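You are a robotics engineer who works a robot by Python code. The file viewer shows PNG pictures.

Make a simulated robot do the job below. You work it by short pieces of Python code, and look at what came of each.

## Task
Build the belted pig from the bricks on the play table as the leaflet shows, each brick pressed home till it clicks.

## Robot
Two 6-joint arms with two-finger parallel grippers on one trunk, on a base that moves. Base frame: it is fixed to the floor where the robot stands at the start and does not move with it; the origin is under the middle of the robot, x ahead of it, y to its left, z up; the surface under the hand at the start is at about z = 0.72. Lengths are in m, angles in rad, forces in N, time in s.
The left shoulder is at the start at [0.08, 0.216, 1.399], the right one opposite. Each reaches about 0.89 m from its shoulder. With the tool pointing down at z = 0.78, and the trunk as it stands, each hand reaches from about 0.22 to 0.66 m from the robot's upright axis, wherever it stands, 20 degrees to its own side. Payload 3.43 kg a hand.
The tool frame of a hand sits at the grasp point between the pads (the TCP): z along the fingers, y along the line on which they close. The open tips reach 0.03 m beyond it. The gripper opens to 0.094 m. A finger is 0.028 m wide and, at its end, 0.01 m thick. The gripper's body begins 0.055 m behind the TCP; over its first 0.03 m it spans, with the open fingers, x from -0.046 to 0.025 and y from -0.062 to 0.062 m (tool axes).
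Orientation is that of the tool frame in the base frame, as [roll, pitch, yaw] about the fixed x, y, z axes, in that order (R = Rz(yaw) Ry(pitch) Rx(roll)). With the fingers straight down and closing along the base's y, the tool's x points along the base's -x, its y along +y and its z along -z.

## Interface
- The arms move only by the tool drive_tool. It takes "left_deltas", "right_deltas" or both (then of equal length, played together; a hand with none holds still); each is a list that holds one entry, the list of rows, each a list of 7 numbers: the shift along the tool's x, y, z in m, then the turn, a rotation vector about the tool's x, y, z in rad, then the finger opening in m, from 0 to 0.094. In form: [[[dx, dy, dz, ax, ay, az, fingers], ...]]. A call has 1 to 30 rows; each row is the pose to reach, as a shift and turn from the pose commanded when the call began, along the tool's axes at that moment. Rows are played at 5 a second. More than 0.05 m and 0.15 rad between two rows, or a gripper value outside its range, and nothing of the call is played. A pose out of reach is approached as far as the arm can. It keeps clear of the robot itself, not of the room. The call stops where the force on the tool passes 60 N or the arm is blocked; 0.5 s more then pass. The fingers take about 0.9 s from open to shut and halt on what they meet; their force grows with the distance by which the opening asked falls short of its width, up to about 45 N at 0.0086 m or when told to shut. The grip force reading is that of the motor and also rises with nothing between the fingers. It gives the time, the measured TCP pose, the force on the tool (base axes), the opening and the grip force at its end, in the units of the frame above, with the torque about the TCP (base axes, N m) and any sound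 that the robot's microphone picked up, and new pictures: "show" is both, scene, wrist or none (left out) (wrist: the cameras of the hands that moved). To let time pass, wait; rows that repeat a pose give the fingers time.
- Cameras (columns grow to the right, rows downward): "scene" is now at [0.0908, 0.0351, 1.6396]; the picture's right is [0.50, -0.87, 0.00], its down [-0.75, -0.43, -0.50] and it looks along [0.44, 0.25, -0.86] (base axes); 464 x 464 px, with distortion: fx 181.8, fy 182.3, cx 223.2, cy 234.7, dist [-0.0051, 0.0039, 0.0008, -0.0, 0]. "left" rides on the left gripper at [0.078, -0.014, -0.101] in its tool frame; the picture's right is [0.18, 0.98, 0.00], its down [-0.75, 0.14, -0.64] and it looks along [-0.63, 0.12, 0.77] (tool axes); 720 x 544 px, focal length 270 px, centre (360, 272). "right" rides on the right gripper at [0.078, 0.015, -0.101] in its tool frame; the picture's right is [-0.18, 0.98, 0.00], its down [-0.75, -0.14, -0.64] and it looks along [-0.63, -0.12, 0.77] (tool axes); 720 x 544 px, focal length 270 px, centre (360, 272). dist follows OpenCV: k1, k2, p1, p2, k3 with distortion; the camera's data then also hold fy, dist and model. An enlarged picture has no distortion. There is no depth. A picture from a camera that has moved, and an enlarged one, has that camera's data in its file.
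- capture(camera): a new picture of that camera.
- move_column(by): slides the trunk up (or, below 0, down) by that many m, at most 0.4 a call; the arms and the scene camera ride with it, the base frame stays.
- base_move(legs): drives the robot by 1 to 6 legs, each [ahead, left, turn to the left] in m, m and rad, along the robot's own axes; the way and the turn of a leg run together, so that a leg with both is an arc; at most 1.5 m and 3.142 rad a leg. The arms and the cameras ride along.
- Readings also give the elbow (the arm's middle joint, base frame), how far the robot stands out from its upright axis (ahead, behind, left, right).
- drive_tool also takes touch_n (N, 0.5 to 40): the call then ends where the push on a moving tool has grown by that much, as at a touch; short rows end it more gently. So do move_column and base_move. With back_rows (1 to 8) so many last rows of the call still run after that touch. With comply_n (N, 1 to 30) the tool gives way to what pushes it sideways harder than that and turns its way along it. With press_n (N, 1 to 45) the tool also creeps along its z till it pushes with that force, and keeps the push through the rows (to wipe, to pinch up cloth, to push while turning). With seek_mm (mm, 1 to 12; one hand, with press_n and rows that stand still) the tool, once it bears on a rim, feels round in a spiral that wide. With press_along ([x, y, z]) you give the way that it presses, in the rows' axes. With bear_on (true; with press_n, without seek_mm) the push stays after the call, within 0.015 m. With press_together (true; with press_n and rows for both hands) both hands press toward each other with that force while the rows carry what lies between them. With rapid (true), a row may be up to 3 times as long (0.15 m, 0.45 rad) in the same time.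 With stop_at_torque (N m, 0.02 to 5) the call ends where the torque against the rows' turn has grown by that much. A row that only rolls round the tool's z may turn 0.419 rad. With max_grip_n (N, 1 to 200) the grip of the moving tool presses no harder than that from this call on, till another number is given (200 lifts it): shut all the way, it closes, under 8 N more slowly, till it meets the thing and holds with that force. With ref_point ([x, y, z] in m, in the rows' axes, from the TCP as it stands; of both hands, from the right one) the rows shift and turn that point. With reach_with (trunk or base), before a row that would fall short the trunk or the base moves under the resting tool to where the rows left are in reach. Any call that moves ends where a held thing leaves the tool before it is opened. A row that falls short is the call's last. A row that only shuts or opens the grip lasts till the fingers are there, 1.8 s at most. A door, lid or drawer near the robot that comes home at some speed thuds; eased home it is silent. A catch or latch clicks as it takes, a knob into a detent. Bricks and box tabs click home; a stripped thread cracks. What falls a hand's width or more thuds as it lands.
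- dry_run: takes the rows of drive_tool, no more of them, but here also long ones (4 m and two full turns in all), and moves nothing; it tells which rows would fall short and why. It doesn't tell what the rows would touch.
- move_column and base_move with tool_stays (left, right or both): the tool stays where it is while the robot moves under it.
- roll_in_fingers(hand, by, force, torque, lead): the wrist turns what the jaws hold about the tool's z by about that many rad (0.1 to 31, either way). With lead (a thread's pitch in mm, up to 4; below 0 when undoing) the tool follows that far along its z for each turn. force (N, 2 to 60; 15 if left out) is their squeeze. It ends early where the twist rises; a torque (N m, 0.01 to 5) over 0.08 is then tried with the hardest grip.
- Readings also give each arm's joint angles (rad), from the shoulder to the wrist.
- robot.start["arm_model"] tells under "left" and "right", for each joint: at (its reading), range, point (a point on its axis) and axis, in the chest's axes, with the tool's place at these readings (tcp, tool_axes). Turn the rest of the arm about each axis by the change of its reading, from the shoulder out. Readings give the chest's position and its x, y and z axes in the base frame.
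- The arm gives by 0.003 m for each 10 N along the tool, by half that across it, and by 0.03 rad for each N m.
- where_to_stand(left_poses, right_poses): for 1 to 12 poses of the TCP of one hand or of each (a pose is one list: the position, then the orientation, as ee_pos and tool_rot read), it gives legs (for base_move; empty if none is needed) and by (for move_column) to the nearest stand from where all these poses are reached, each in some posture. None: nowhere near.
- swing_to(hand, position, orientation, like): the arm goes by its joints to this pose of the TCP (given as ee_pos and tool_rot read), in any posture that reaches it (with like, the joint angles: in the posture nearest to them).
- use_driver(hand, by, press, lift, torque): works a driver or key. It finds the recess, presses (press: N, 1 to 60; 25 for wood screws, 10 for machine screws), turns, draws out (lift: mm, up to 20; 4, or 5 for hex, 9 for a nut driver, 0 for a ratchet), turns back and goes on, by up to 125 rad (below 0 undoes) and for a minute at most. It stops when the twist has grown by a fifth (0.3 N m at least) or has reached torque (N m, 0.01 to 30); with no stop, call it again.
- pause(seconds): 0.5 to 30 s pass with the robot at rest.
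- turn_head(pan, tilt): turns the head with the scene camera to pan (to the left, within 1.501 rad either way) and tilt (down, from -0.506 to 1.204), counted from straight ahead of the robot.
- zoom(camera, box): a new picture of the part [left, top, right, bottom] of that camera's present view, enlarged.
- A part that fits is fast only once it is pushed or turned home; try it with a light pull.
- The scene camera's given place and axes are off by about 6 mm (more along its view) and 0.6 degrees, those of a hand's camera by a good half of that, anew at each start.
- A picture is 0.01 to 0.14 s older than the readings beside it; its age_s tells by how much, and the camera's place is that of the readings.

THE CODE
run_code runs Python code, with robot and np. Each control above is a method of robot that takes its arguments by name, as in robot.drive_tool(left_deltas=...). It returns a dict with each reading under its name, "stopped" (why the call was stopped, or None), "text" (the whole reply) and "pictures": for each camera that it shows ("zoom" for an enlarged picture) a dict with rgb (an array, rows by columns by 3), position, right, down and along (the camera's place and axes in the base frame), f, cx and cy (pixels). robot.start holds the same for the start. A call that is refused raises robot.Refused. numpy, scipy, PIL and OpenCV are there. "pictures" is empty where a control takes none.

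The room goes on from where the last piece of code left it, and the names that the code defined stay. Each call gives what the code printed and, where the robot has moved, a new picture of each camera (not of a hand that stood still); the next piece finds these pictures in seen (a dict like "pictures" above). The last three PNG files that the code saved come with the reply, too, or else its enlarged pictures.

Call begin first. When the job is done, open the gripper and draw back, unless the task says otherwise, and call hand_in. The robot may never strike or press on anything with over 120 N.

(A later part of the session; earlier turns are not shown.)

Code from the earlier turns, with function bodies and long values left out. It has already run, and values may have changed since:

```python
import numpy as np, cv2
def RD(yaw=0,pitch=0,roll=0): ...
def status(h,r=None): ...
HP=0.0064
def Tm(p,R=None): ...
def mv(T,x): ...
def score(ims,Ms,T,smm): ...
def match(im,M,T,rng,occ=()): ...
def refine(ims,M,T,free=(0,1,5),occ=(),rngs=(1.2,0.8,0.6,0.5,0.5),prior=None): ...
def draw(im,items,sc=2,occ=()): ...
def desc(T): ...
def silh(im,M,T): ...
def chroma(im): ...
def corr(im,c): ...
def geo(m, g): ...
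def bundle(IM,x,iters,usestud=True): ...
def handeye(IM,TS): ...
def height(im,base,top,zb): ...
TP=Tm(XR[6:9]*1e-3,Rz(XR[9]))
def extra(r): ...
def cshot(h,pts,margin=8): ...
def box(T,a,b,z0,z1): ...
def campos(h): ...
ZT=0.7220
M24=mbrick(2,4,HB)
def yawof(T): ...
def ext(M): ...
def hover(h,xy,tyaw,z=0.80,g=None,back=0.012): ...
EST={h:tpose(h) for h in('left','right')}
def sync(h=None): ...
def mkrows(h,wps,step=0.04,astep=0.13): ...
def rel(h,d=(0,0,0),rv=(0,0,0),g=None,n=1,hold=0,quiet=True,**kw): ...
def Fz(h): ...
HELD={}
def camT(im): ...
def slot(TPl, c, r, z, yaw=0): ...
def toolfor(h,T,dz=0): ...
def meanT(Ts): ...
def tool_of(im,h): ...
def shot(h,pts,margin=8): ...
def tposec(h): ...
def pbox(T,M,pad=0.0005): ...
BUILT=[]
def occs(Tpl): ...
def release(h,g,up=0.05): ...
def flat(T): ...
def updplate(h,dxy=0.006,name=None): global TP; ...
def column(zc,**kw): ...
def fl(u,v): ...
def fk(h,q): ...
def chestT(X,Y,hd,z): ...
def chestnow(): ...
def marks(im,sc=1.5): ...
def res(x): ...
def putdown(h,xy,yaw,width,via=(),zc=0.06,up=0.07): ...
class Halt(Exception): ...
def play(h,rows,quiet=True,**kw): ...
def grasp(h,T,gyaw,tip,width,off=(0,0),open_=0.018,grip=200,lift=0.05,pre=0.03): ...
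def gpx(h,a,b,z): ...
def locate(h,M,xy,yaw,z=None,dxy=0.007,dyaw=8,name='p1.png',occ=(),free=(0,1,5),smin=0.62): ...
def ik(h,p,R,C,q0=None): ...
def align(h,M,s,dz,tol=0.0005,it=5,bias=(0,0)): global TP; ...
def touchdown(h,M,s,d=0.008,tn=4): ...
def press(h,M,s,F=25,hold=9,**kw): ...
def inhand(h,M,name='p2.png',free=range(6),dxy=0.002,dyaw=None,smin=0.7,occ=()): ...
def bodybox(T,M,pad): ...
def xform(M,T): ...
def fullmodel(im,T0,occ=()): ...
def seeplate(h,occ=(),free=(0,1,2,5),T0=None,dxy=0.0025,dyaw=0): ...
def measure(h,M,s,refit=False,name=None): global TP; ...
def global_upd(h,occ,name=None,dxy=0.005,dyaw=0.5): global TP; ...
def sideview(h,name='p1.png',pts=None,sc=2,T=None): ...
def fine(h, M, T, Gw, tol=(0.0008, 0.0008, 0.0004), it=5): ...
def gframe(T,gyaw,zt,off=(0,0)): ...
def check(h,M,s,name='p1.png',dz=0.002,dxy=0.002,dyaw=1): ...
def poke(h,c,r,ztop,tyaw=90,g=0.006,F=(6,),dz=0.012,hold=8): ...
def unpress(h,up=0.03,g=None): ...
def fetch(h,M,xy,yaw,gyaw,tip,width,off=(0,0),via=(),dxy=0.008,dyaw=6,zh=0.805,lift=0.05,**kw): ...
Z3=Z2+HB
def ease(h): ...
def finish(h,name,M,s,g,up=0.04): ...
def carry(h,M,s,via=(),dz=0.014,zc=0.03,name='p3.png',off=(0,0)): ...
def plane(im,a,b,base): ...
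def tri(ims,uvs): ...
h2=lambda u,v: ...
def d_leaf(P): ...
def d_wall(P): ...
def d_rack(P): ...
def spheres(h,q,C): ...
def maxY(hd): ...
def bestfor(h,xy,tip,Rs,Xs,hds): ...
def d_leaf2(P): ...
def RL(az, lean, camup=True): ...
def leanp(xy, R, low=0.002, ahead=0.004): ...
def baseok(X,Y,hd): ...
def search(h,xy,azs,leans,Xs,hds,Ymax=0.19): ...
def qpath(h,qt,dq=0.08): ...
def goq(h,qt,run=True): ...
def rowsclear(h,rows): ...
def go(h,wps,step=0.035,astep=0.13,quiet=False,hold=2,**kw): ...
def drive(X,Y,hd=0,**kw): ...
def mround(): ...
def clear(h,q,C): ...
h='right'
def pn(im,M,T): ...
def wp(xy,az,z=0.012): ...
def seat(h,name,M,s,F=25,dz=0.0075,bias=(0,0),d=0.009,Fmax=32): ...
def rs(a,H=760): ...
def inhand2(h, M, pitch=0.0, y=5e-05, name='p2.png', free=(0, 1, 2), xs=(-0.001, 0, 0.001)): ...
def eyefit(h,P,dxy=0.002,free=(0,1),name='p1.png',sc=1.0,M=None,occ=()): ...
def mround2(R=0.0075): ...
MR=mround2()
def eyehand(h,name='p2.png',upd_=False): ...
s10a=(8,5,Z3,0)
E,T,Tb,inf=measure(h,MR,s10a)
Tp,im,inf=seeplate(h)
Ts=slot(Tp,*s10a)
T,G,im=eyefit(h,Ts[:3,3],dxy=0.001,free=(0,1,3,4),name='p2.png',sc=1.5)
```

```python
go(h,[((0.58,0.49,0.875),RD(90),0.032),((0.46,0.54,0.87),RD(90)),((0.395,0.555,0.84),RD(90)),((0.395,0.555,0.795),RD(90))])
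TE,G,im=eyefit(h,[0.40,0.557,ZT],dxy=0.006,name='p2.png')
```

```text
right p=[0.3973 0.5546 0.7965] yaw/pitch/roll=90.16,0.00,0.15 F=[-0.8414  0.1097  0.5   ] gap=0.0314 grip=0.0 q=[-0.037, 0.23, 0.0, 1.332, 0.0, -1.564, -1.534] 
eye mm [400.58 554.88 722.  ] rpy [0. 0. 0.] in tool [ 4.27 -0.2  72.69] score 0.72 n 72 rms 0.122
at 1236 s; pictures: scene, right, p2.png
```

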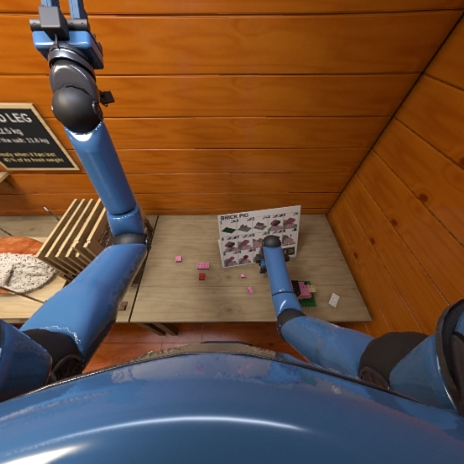

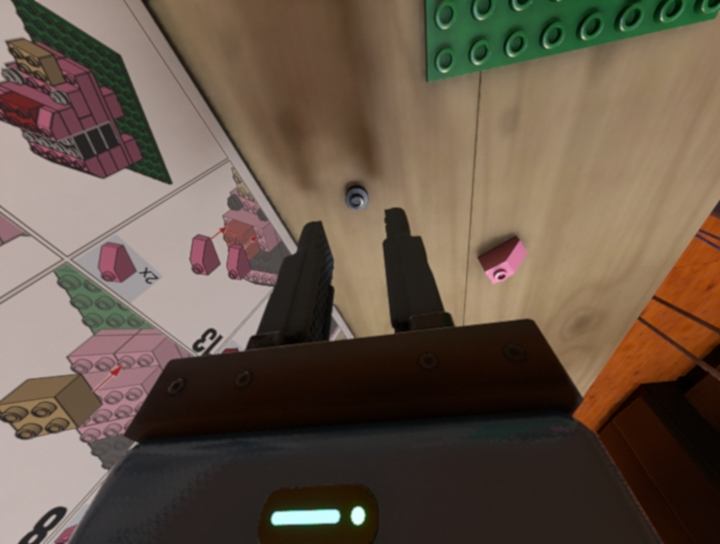

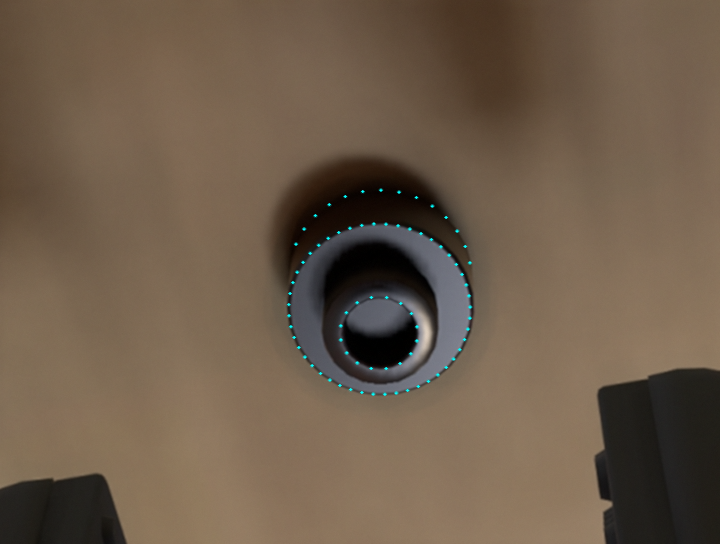

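```python
pe=TE[:3,3].copy(); pe[2]=ZT+0.0335
r=go(h,[(pe+[0.001,0,0.015],RD(90),0.028)],quiet=True)
r=go(h,[(pe+[0.001,0,0.0],RD(90),0.028)],step=0.003,touch_n=3)
for i in range(4):
    T2,G2,im=eyefit(h,[*TE[:2,3],ZT],dxy=0.002,free=(0,1,2),name='p2.png')
    e=G2[:3,3]-[-0.001,0,0.0330]
    if abs(e[2])<0.0004 and np.abs(e[:2]).max()<0.0015: break
    rel(h,0.8*(EST[h][1]@e),n=2,hold=3)
r=rel(h,g=0.0,hold=6,max_grip_n=20,quiet=False)
T2,G2,im=eyefit(h,(Tm(*tposec(h))@[G2[0,3],0,G2[2,3],1])[:3],dxy=0.0015,free=(0,1,2),name='p1.png')
```

```text
right p=[0.4028 0.5554 0.7556] yaw/pitch/roll=90.33,0.06,-0.32 F=[ 0.1402 -0.0183  0.3   ] gap=0.0277 grip=0.0 q=[-0.024, 0.25, 0.0, 1.18, 0.0, -1.426, -1.546] 
eye mm [400.66 554.81 721.1 ] rpy [0. 0. 0.] in tool [-2.18 -0.26 34.61] score 0.70 n 77 rms 0.104
eye mm [401.14 555.5  721.89] rpy [0. 0. 0.] in tool [-0.55 -0.21 33.1 ] score 0.70 n 75 rms 0.109
right p=[0.4012 0.5563 0.7551] yaw/pitch/roll=89.64,0.06,-0.15 F=[-0.0366 -0.2805  1.1   ] gap=0.0149 grip=16.7 q=[-0.03, 0.255, 0.0, 1.169, 0.0, -1.421, -1.532] 
eye mm [400.44 554.86 721.79] rpy [0. 0. 0.] in tool [-0.26 -0.1  34.2 ] score 0.66 n 50 rms 0.092
at 1243 s; pictures: scene, right, p2.png, p1.png
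```

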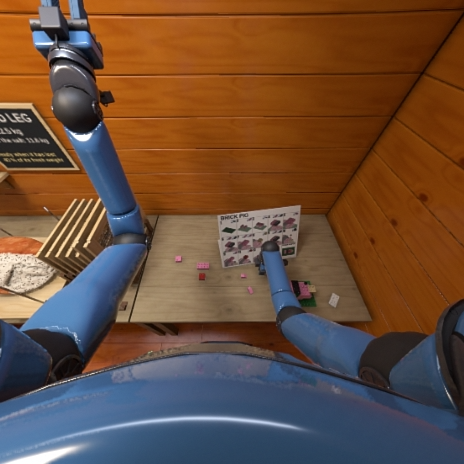

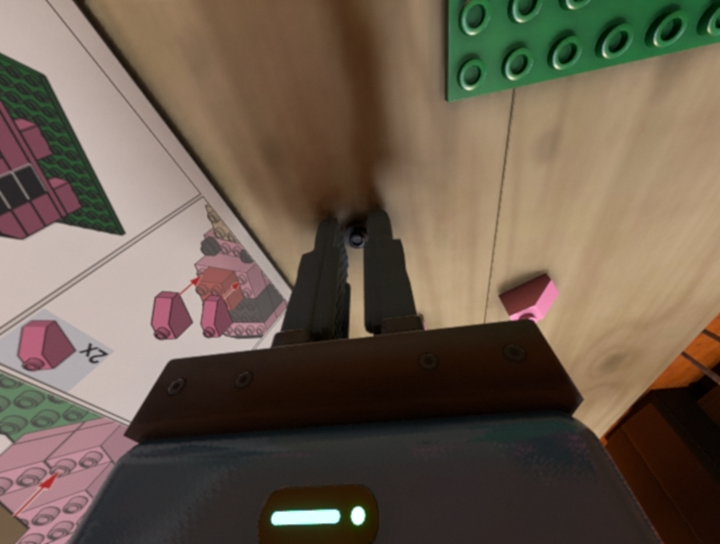

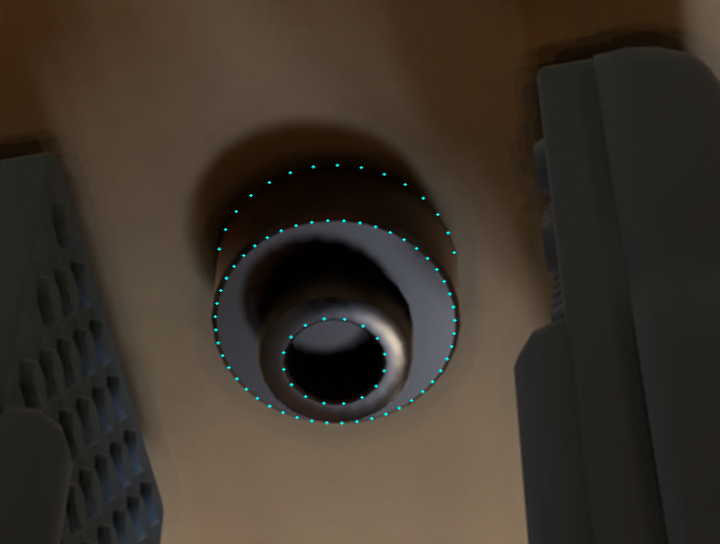

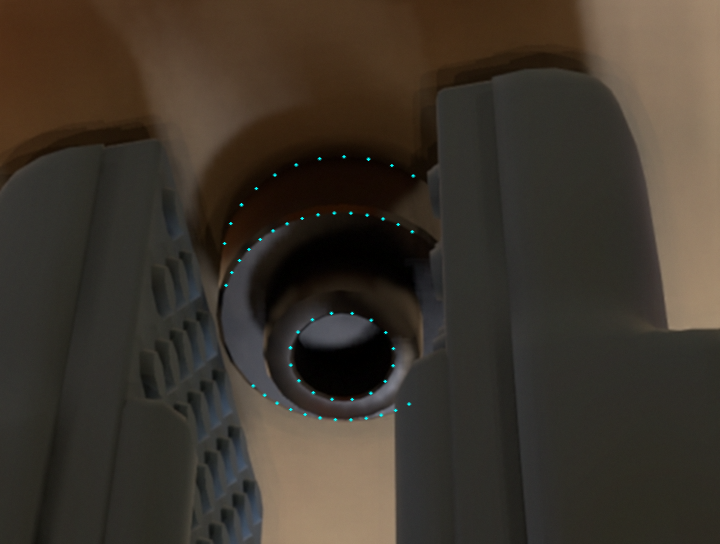

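```python
rel(h,g=0.024,hold=3)
rel(h,(0,0,-0.0011),n=1,hold=3)
T2,G2,im=eyefit(h,[*T2[:2,3],ZT],dxy=0.002,free=(0,1,2),name=None)
r=rel(h,g=0.0,hold=6,max_grip_n=20,quiet=False)
T2,G2,im=eyefit(h,(Tm(*tposec(h))@[G2[0,3],0,G2[2,3],1])[:3],dxy=0.0015,free=(0,1,2),name='p1.png')
```

```text
eye mm [398.99 555.84 721.88] rpy [0. 0. 0.] in tool [ 0.27 -0.55 32.74] score 0.67 n 73 rms 0.097
right p=[0.3997 0.555  0.7543] yaw/pitch/roll=89.64,0.06,-0.09 F=[ 1.3292 -0.7437  1.3   ] gap=0.0145 grip=17.6 q=[-0.03, 0.253, 0.0, 1.169, 0.0, -1.422, -1.532] 
eye mm [398.39 555.26 721.04] rpy [0. 0. 0.] in tool [-0.25 -0.09 33.93] score 0.67 n 48 rms 0.097
at 1247 s; pictures: scene, p1.png
```

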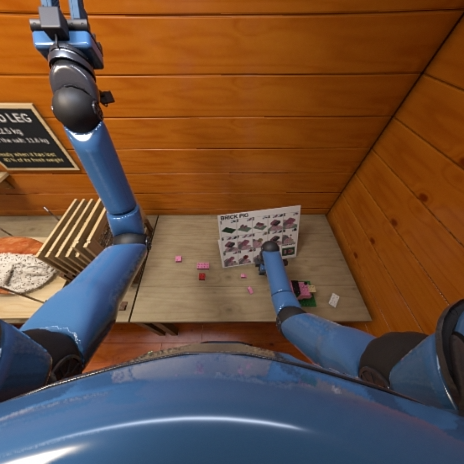

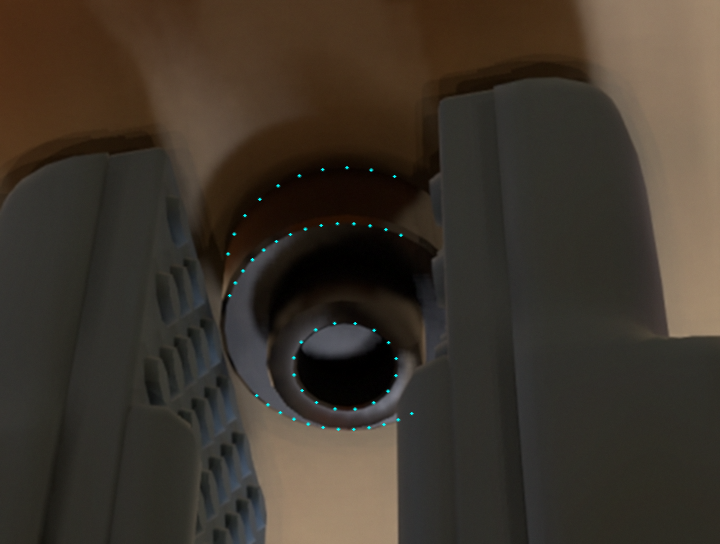

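```python
G=G2.copy(); G[:3,:3]=RD(90).T; G[:3,3]=[0.00053,0.00005,0.0326]; HELD[h]=G
rel(h,(0,0,0.005),n=3,hold=4,quiet=False); eyehand(h,name='p1.png')
eyefit(h,(Tm(*tposec(h))@HELD[h])[:3,3],dxy=0.0005,free=(0,1,2,3,4),name='p2.png')
print(status(h))
```

```text
right p=[0.3991 0.5546 0.7581] yaw/pitch/roll=89.64,0.06,-0.09 F=[-0.2866  0.5365  0.3   ] gap=0.0145 grip=18.2 q=[-0.03, 0.248, 0.0, 1.19, 0.0, -1.435, -1.531] 
eye mm [399.91 553.83 726.19] rpy [0. 0. 0.] in tool [ 0.54  0.08 32.6 ] score 0.69 n 47 rms 0.099
eye mm [399.89 554.29 725.64] rpy [ 2.27 -1.95 -0.04] in tool [ 0.51 -0.38 33.15] score 0.70 n 49 rms 0.095
right p=[0.3991 0.5546 0.7581] yaw/pitch/roll=89.64,0.06,-0.09 F=[-0.2866  0.5365  0.3   ] gap=0.0145 grip=18.2 q=[-0.03, 0.248, 0.0, 1.19, 0.0, -1.435, -1.531]
at 1249 s; pictures: scene, right, p1.png, p2.png
```

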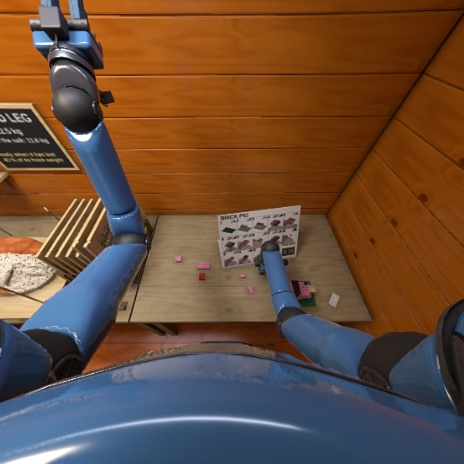

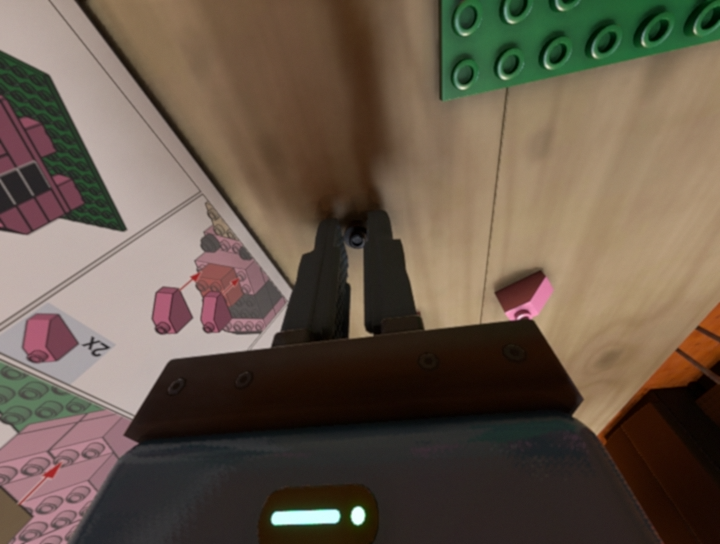

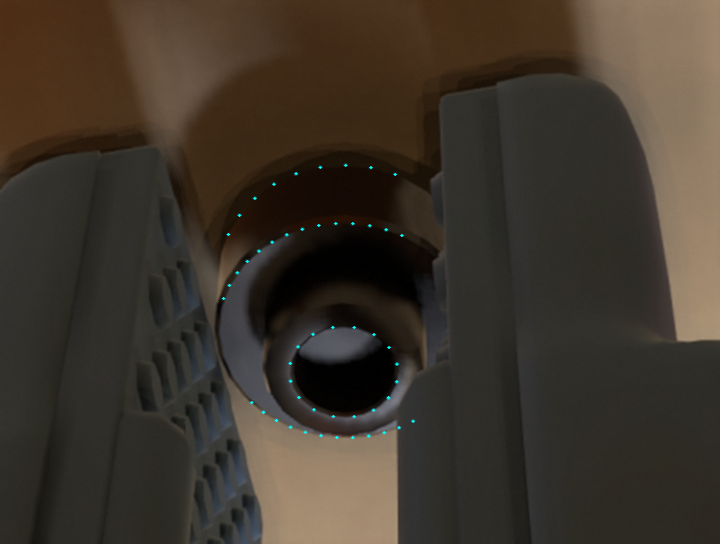

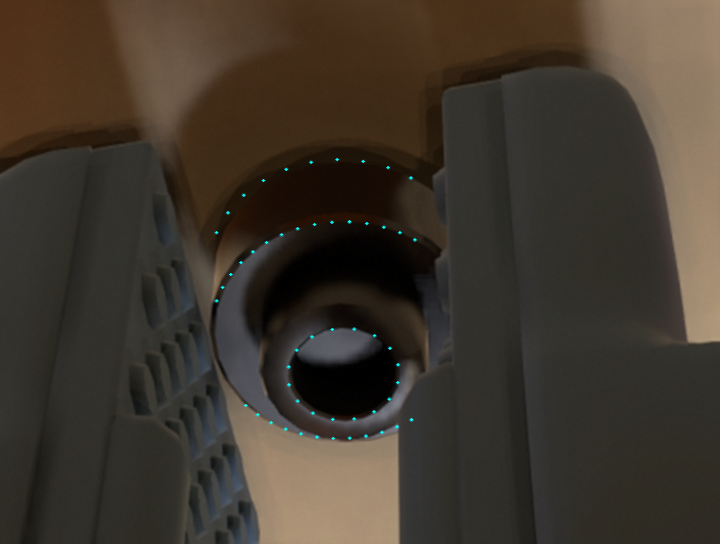

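```python
s10b=(8,2,Z3,0)
carry(h,MR,s10b,via=[((0.40,0.55,0.87),RD(90)),((0.50,0.52,0.875),RD(90)),((0.595,0.47,0.87),RD(90))],dz=0.010,zc=0.02)
eyehand(h); eyefit(h,(Tm(*tposec(h))@HELD[h])[:3,3],dxy=0.0005,free=(0,1,2),name=None)
align(h,MR,s10b,0.0066,tol=0.0004)
E=touchdown(h,MR,s10b,d=0.0065,tn=2.5)
eyehand(h)
```

```text
plate mm [551.41 443.52 722.35] rpy [0.   0.   0.26] 1182 0.228 0.88
right p=[0.5921 0.4207 0.8332] yaw/pitch/roll=90.27,0.23,0.09 F=[-0.0366 -0.2805  0.4   ] gap=0.0145 grip=18.1 q=[0.538, -0.019, 0.0, 1.763, 0.002, -1.745, -2.107] 
eye mm [593.19 419.65 802.41] rpy [0. 0. 0.] in tool [ 0.61  0.11 32.6 ] score 0.89 n 51 rms 0.094
eye mm [592.84 419.74 801.84] rpy [0. 0. 0.] in tool [ 0.26  0.01 33.17] score 0.90 n 50 rms 0.078
  off mm [ 0.64 -1.13  9.39] rpy [-0.02  0.09  0.02] n 1120 0.200 plate [552.4 444.7 722.6] 0.23
  off mm [0.74 0.48 6.73] rpy [-0.07  0.12  0.02] n 1114 0.212 plate [552.7 444.4 722.3] 0.19
  off mm [0.7  0.73 5.27] rpy [-0.14  0.1   0.02] n 1094 0.218 plate [551.4 444.  722.5] 0.14
  off mm [-0.07  0.26  7.19] rpy [-0.07  0.11  0.03] n 1107 0.213 plate [551.1 445.2 721.9] 0.15
right p=[0.591  0.4229 0.8301] yaw/pitch/roll=90.27,0.23,0.21 F=[-0.9328 -0.5915  0.3   ] gap=0.0145 grip=17.8 q=[0.534, -0.016, 0.0, 1.744, 0.002, -1.731, -2.103] stopped in row 9 (right hand): the force on the tool changed by as much as was asked; the commanded pose now lies on the row's line, as far along as the tool got
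touch mm [0.06 0.04 4.33] rpy [-0.13  0.15 -0.26]
eye mm [593.03 420.75 796.97] rpy [0. 0. 0.] in tool [ 0.7   0.12 32.6 ] score 0.86 n 51 rms 0.096
at 1259 s; pictures: scene, right, p3.png, p2.png
```

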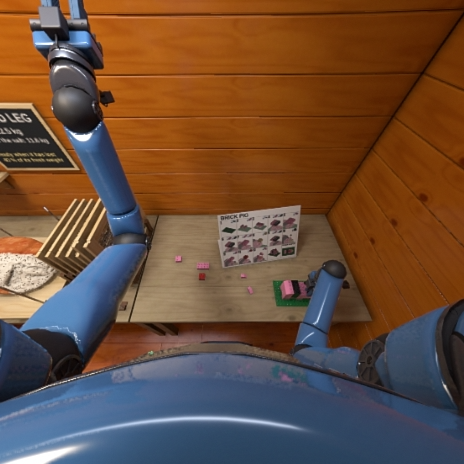

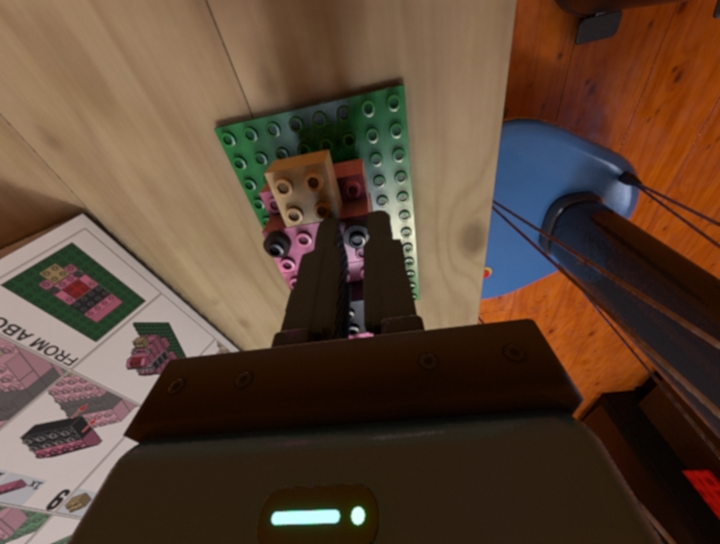

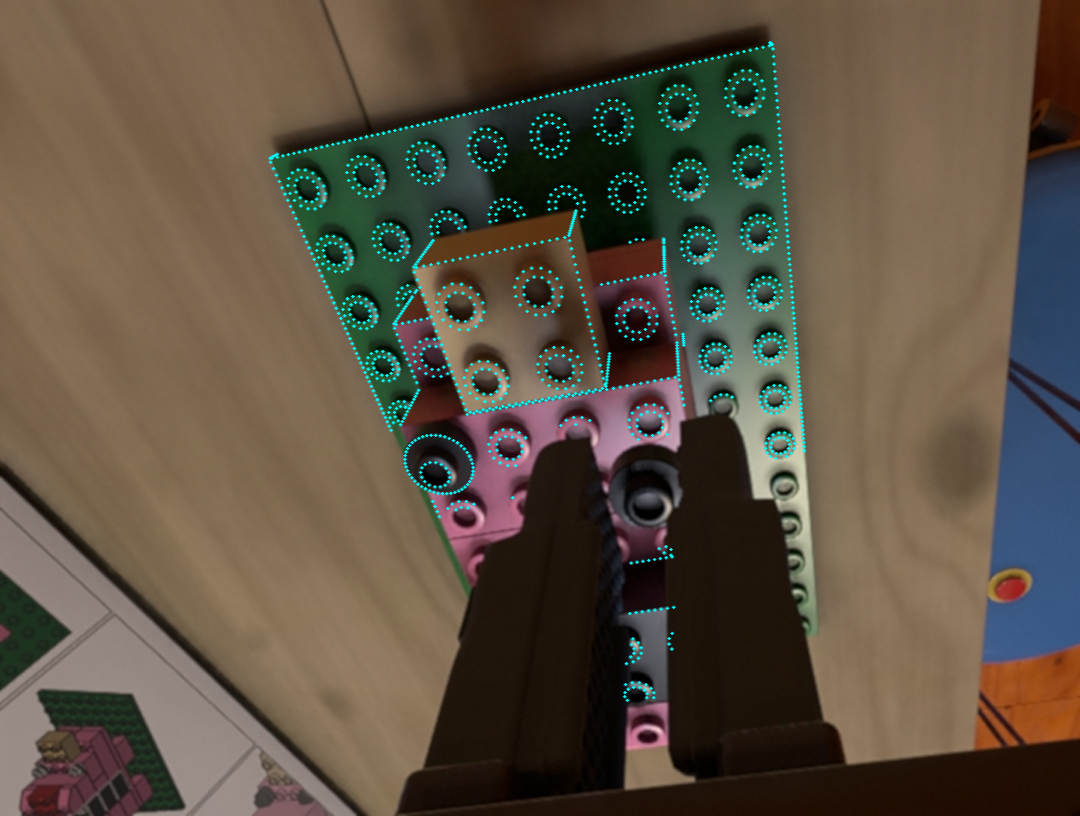

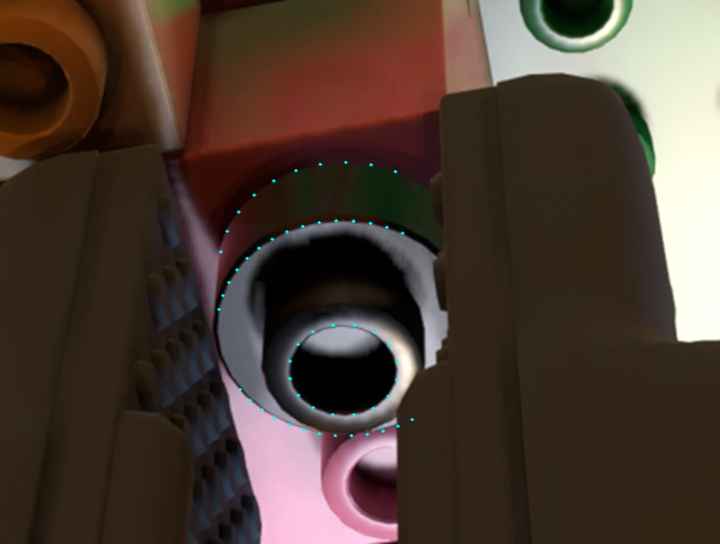

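```python
r=rel(h,hold=11,press_n=7,quiet=False)
eyehand(h)
E,T,Tb,inf=measure(h,MR,s10b); print(desc(E))
```

```text
right p=[0.5907 0.4215 0.8246] yaw/pitch/roll=90.27,0.11,-0.03 F=[-0.2989  1.5364  6.8   ] gap=0.0145 grip=18.2 q=[0.536, -0.019, 0.0, 1.733, 0.003, -1.714, -2.107] heard: click
eye mm [591.38 421.38 792.46] rpy [0. 0. 0.] in tool [ 0.69  0.11 32.6 ] score 0.86 n 51 rms 0.081
mm [ 0.07 -0.11  0.58] rpy [ 0.12  0.03 -0.19]
at 1262 s; pictures: scene, right, p2.png
```

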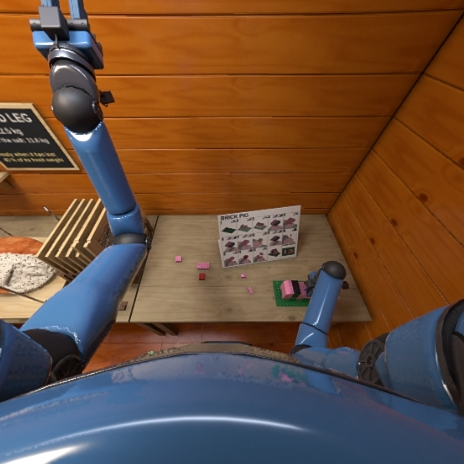

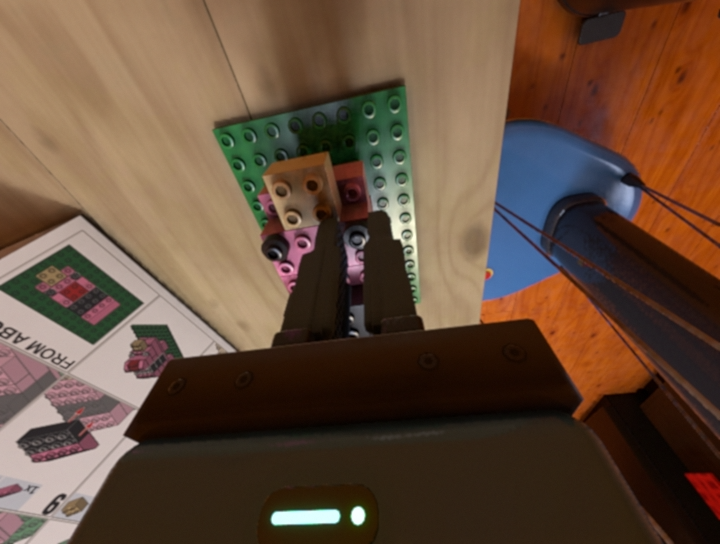

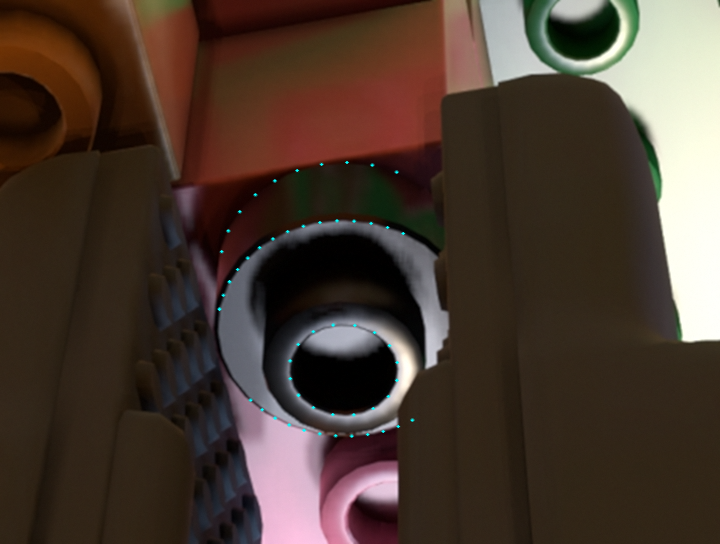

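```python
rel(h,g=0.0195,hold=3,quiet=False)
rel(h,(0,0,0.008),n=4,hold=0,quiet=False); rel(h,(0,0,0.017),n=2,hold=1,quiet=False)
BUILT.append(('10b',MR,s10b))
rel(h,(0,0.024,0.005),g=0.09,n=2,hold=4)
global_upd(h,[],dxy=0.004)
def eyecheck(h):
    Tp,im,inf=seeplate(h)
    for s_ in (s10a,s10b):
        Ts=slot(Tp,*s_); T,G,im=eyefit(h,Ts[:3,3],dxy=0.001,name=None); print('   ',s_[:2],desc(np.linalg.inv(Ts)@T))
eyecheck(h)
sideview(h,'p1.png',pts=box(slot(TP,8,3.5,Z3),.03,.036,0,0.012),sc=1.6)
```

```text
right p=[0.5905 0.4221 0.8241] yaw/pitch/roll=90.16,0.11,0.03 F=[-0.122   0.1585  1.    ] gap=0.0207 grip=0.0 q=[0.534, -0.019, 0.0, 1.733, 0.002, -1.712, -2.103] 
right p=[0.5898 0.4217 0.8309] yaw/pitch/roll=90.16,0.00,0.03 F=[0.378  0.1647 0.    ] gap=0.0198 grip=0.1 q=[0.532, -0.021, 0.0, 1.752, 0.002, -1.731, -2.101] 
right p=[0.5917 0.4223 0.8467] yaw/pitch/roll=90.16,-0.00,-0.03 F=[0.2987 0.1037 0.7   ] gap=0.0198 grip=0.0 q=[0.534, -0.012, 0.0, 1.794, 0.002, -1.78, -2.105] 
plate mm [552.15 442.82 721.97] rpy [0.  0.  0.4] 2062 0.239 0.9
eye mm [591.96 467.28 792.45] rpy [0. 0. 0.] in tool [  0.63 -22.64  60.35] score 0.78 n 75 rms 0.102
    (8, 5) mm [-0.01  0.22  0.  ] rpy [ 0.    0.   -0.43]
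eye mm [592.19 418.98 792.45] rpy [0. 0. 0.] in tool [ 0.6  25.65 60.48] score 0.85 n 75 rms 0.097
    (8, 2) mm [-0.14 -0.07  0.  ] rpy [ 0.    0.   -0.43]
at 1267 s; pictures: scene, right, p1.png
```

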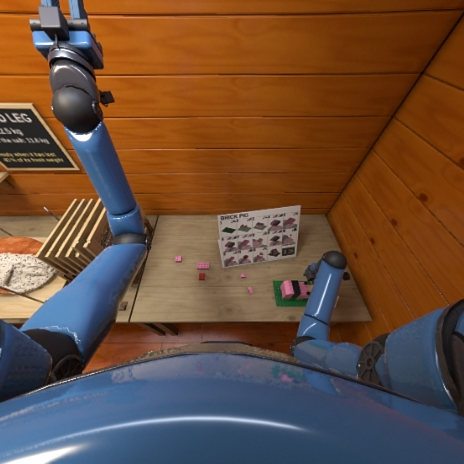

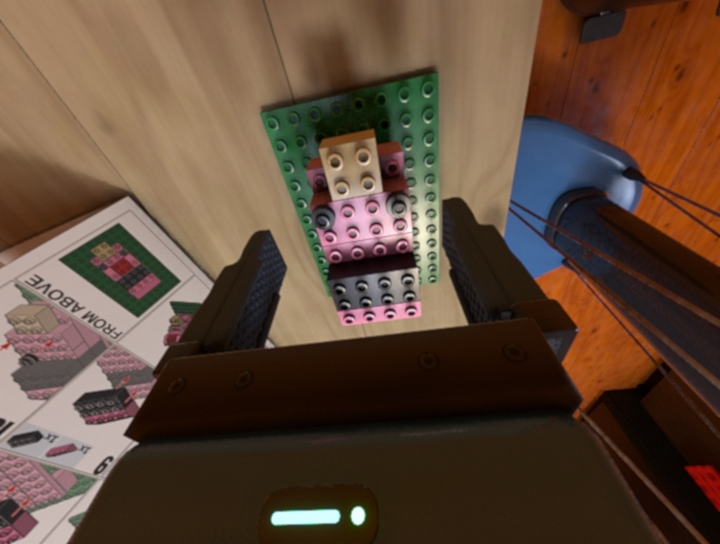

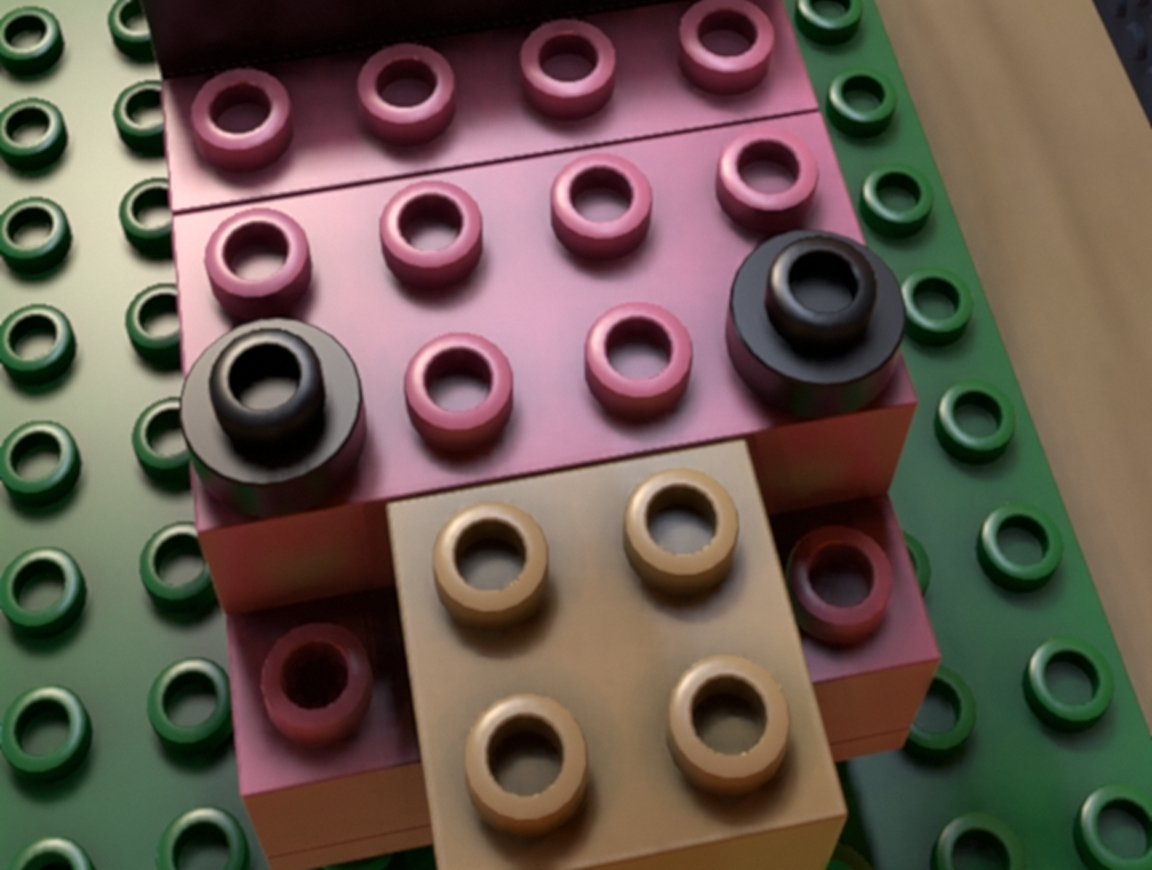

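```python
go(h,[((0.59,0.445,0.875),RD(90)),((0.42,0.46,0.878),RD(60)),((0.26,0.48,0.83),RD(15)),((0.15,0.52,0.82),RD(0))],quiet=True)
column(1.32,tool_stays='right')
T=fetch(h,M24,(0.085,0.585),-90,90,0.006,0.064,off=(-0.0005,0),lift=0.06)
go(h,[((0.16,0.51,0.83),RD(0))])
column(1.395,tool_stays='right')
```

```text
chest 1.3225 
located mm [ 87.15 584.86 721.8 ] rpy [  0.     0.   -89.42] score 0.90/0.94 n 411 rms 0.057
right p=[0.088  0.5844 0.7565] yaw/pitch/roll=0.66,0.17,-0.15 F=[0.8962 0.311  0.6   ] gap=0.0624 grip=44.8 q=[-0.609, 0.738, 0.0, 0.578, -0.003, -1.314, 0.604] 
right p=[0.086  0.5846 0.8175] yaw/pitch/roll=0.66,0.17,-0.15 F=[ 0.1341  0.4817 -0.2   ] gap=0.0624 grip=44.2 q=[-0.609, 0.656, 0.0, 0.925, -0.003, -1.581, 0.604] 
in hand mm [ 88.53 584.19 783.72] rpy [  0.15  -0.6  -89.56] | in tool [ 0.92  0.03 34.75] yaw 0.15 score 0.89/0.91 n 365 rms 0.097
right p=[0.1588 0.5091 0.8293] yaw/pitch/roll=0.03,-0.11,-0.09 F=[ 0.2805 -0.0366 -0.5   ] gap=0.0624 grip=44.8 q=[-0.576, 0.319, 0.0, 1.513, 0.002, -1.833, 0.579] 
chest 1.3912
at 1285 s; pictures: scene, right, left, p1.png, p2.png
```

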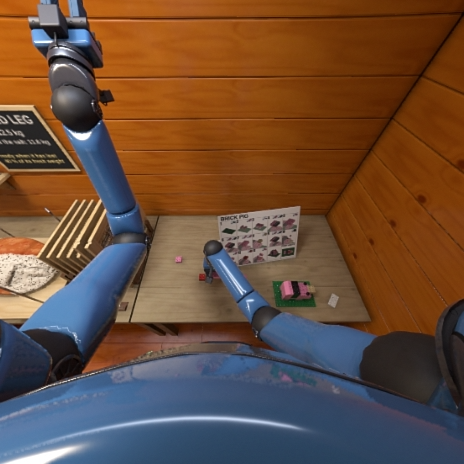

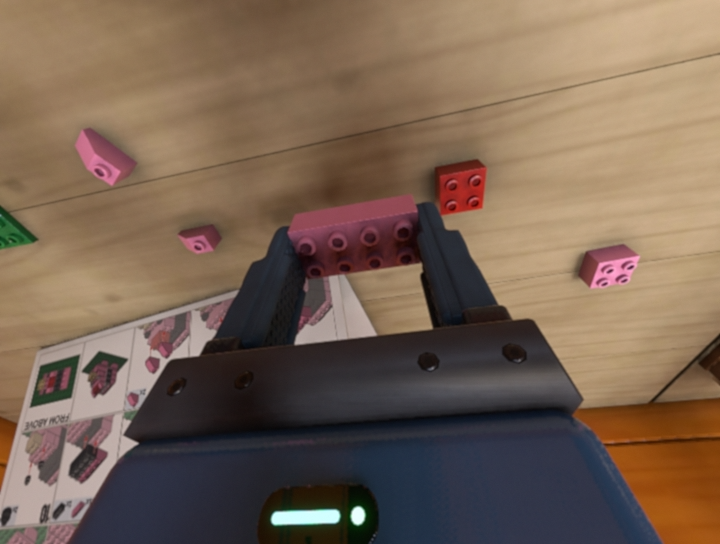

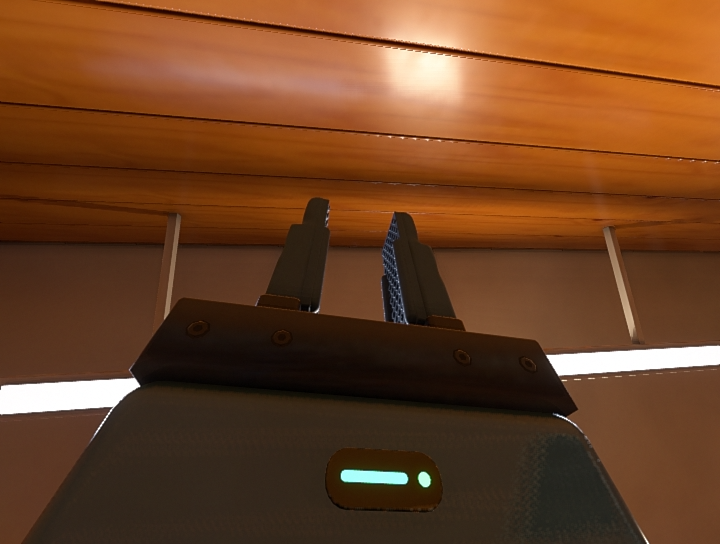

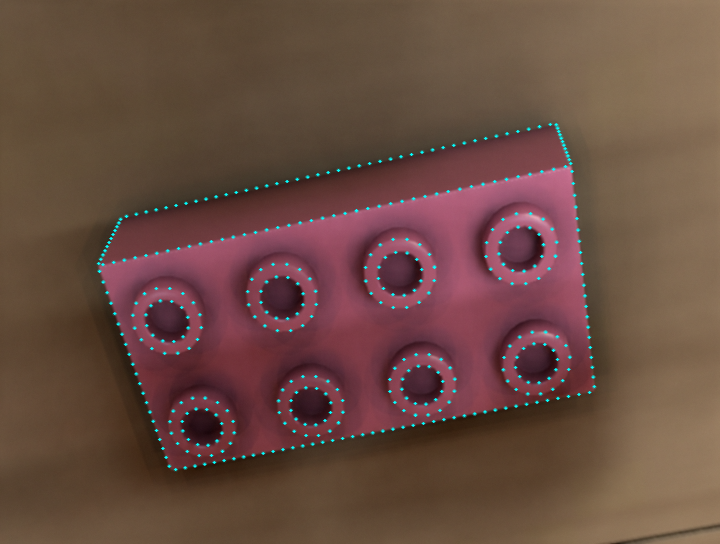

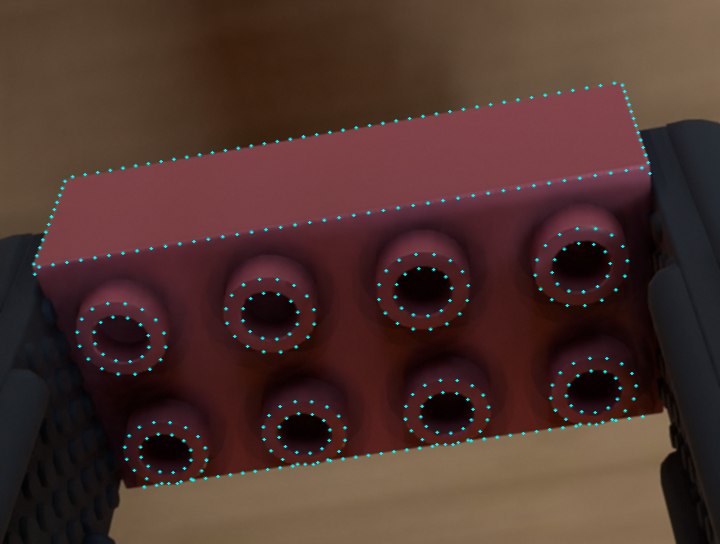

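```python
s11=(6.5,3.5,Z3,0)
carry(h,M24,s11,via=[((0.30,0.47,0.865),RD(30)),((0.42,0.46,0.888),RD(70)),((0.52,0.445,0.888),RD(88))],dz=0.017,off=(0.0025,0))
inhand(h,M24,dxy=0.001,dyaw=0)
E=align(h,M24,s11,0.013,bias=(-0.0001,0))
E=align(h,M24,s11,0.0085,bias=(-0.0002,0),it=3)
```

```text
plate mm [552.79 444.68 721.39] rpy [0.   0.   0.32] 1546 0.259 0.87
right p=[0.5708 0.4443 0.8437] yaw/pitch/roll=90.22,0.80,-0.32 F=[-0.3597 -0.0244 -0.8   ] gap=0.0624 grip=45.1 q=[0.463, 0.01, 0.0, 1.738, 0.016, -1.751, -2.03] 
in hand mm [572.13 443.98 810.48] rpy [0.12 0.4  0.37] | in tool [ 0.87  0.16 34.47] yaw -0.07 score 0.97/0.96 n 364 rms 0.109
  off mm [ 3.61 -0.7  17.03] rpy [ 0.12  0.4  -0.05] n 1303 0.238 plate [552.5 444.5 723.1] 0.43
  off mm [ 0.78 -0.38 13.19] rpy [ 0.03 -0.05 -0.02] n 1314 0.241 plate [552.4 444.8 722.9] 0.35
  off mm [ 0.78 -0.27 13.33] rpy [ 0.04 -0.06 -0.03] n 1337 0.242 plate [552.3 444.8 722.8] 0.37
  off mm [-0.36  0.13 12.61] rpy [ 0.01 -0.19  0.04] n 1323 0.233 plate [551.  444.7 722. ] 0.22
  off mm [-0.37  0.14 12.57] rpy [ 0.01 -0.19  0.05] n 1337 0.242 plate [551.  444.7 722. ] 0.2
  off mm [-0.32  0.54  8.34] rpy [ 0.01 -0.11  0.08] n 1341 0.246 plate [551.8 442.6 720.6] 0.22
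  off mm [-0.16 -0.41  9.13] rpy [ 0.07 -0.03  0.06] n 1321 0.237 plate [550.7 444.1 722.1] 0.33
at 1296 s; pictures: scene, right, p3.png, p2.png
```

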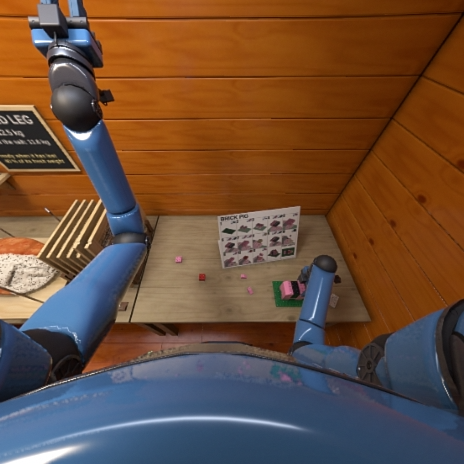

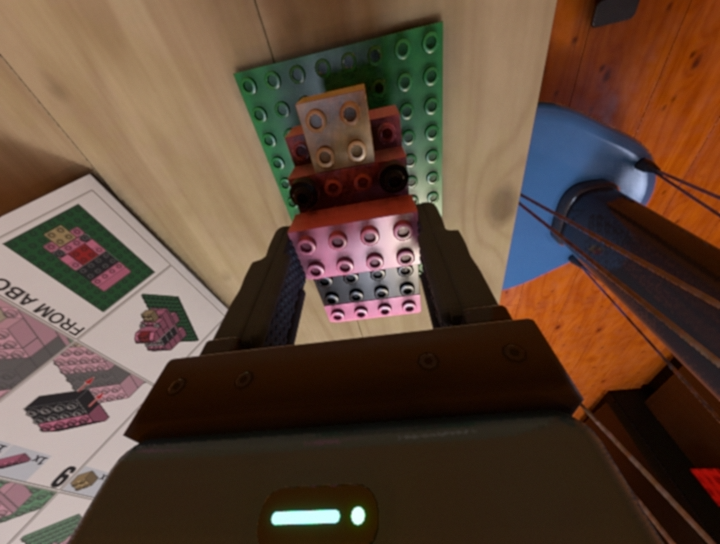

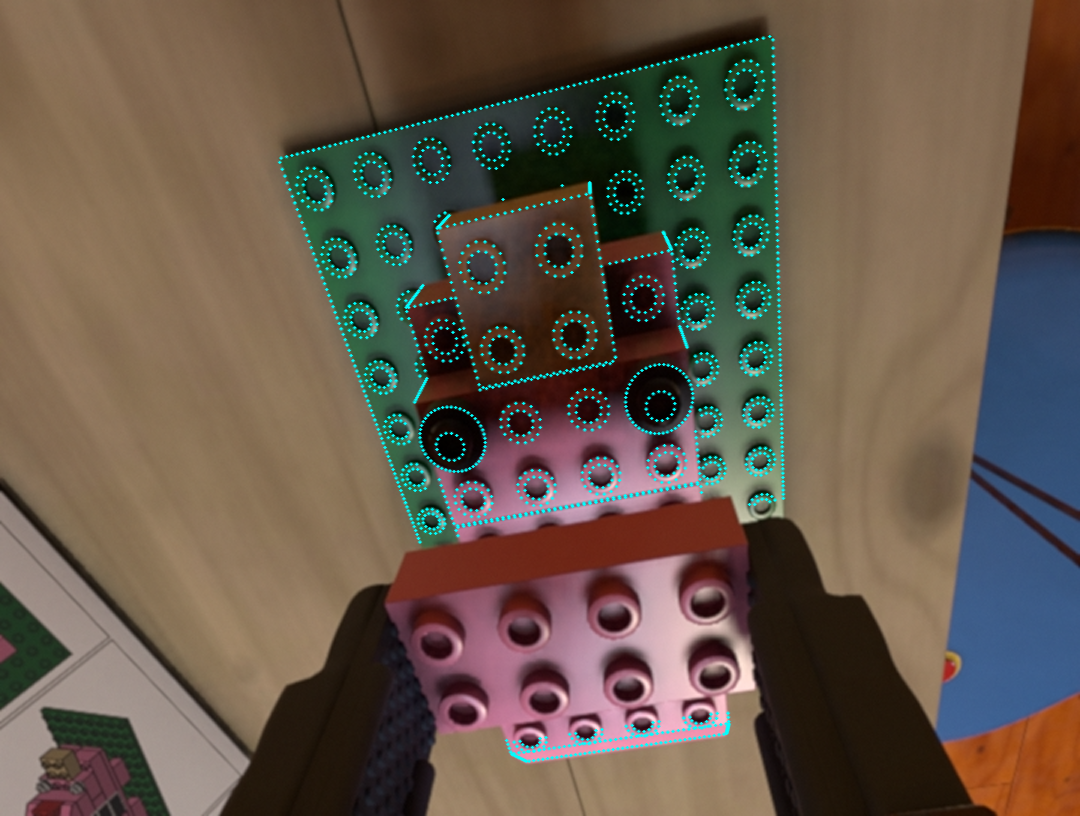

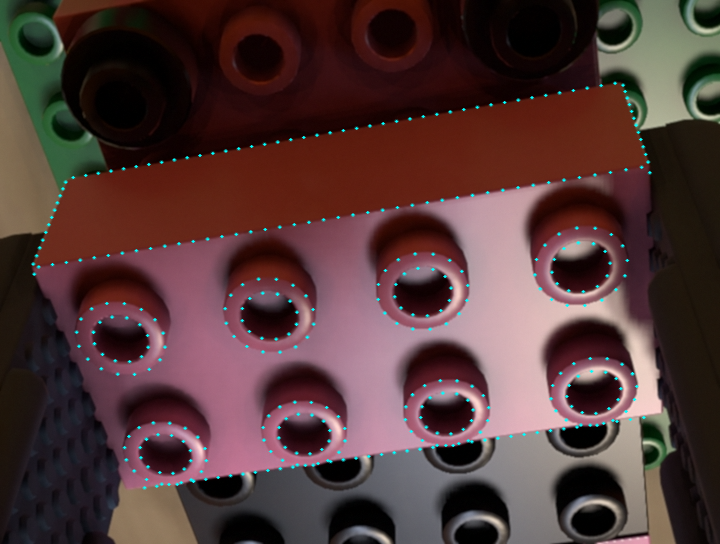

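```python
r=rel(h,(-0.0005,0.0002,-0.009),n=12,touch_n=3,quiet=False)
E,T,Tb,inf=measure(h,M24,s11); print('touch',desc(E))
```

```text
right p=[0.5656 0.4443 0.8307] yaw/pitch/roll=90.27,0.40,-0.21 F=[-0.0975 -0.2012  0.5   ] gap=0.0624 grip=44.9 q=[0.447, 0.0, 0.0, 1.709, 0.009, -1.707, -2.016] stopped in row 9 (right hand): the force on the tool changed by as much as was asked; the commanded pose now lies on the row's line, as far along as the tool got
touch mm [-0.07 -0.91  4.42] rpy [ 0.06 -0.05  0.05]
at 1298 s; pictures: scene, right, 2046_zoom.png
```

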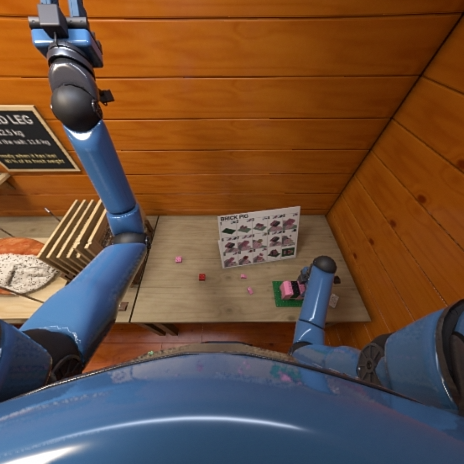

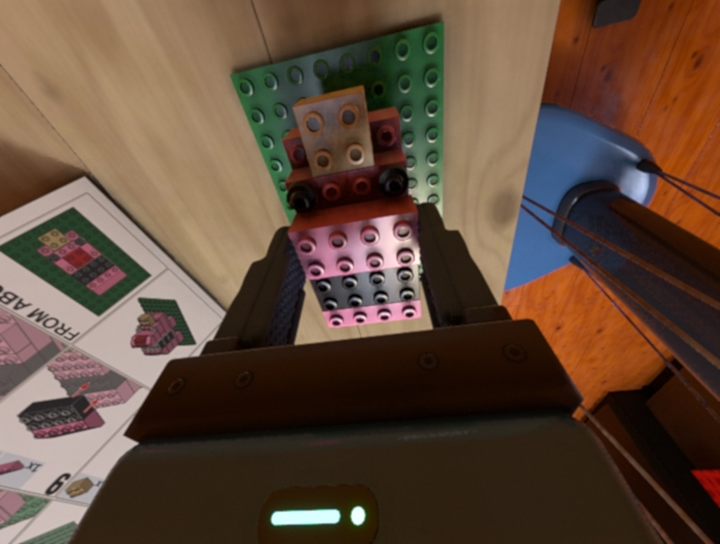

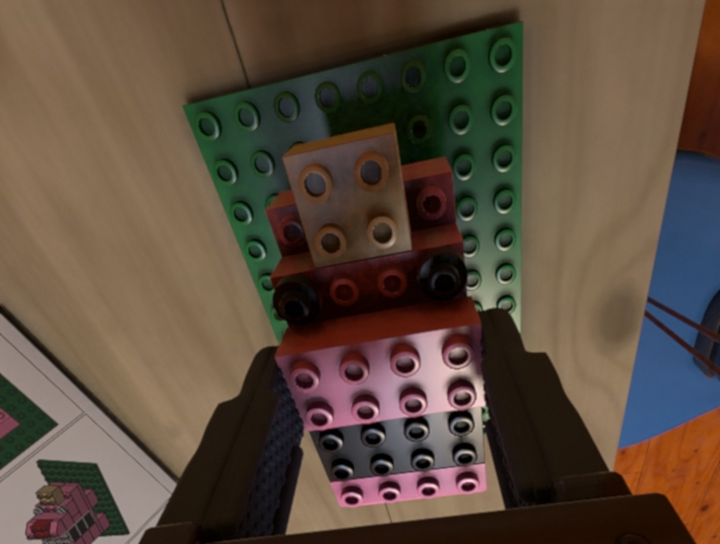

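```python
def nudge(h,M,s,E,tries=4,lift=0.0009,bias=(0,0),tn=3):
    for i in range(tries):
        if np.abs(E[:2,3]).max()<0.0005 and E[2,3]<0.0042: break
        Ts=slot(TP,*s); d=-Ts[:3,:3]@np.array([E[0,3],E[1,3],0])+[bias[0],bias[1],0]
        rel(h,d+[0,0,lift],n=2,hold=2)
        r=rel(h,(0,0,-0.0045),n=8,touch_n=tn)
        E,T,Tb,inf=measure(h,M,s); print('touch',desc(E))
    return E
E=nudge(h,M24,s11,E)
```

```text
stopped in row 6 (right hand): the force on the tool changed by as much as was asked; the commanded pose now lies on the row's line, as far along as the tool got
touch mm [-0.03  0.08  3.7 ] rpy [ 0.   -0.15  0.08]
at 1301 s; pictures: scene, 2052_zoom.png
```

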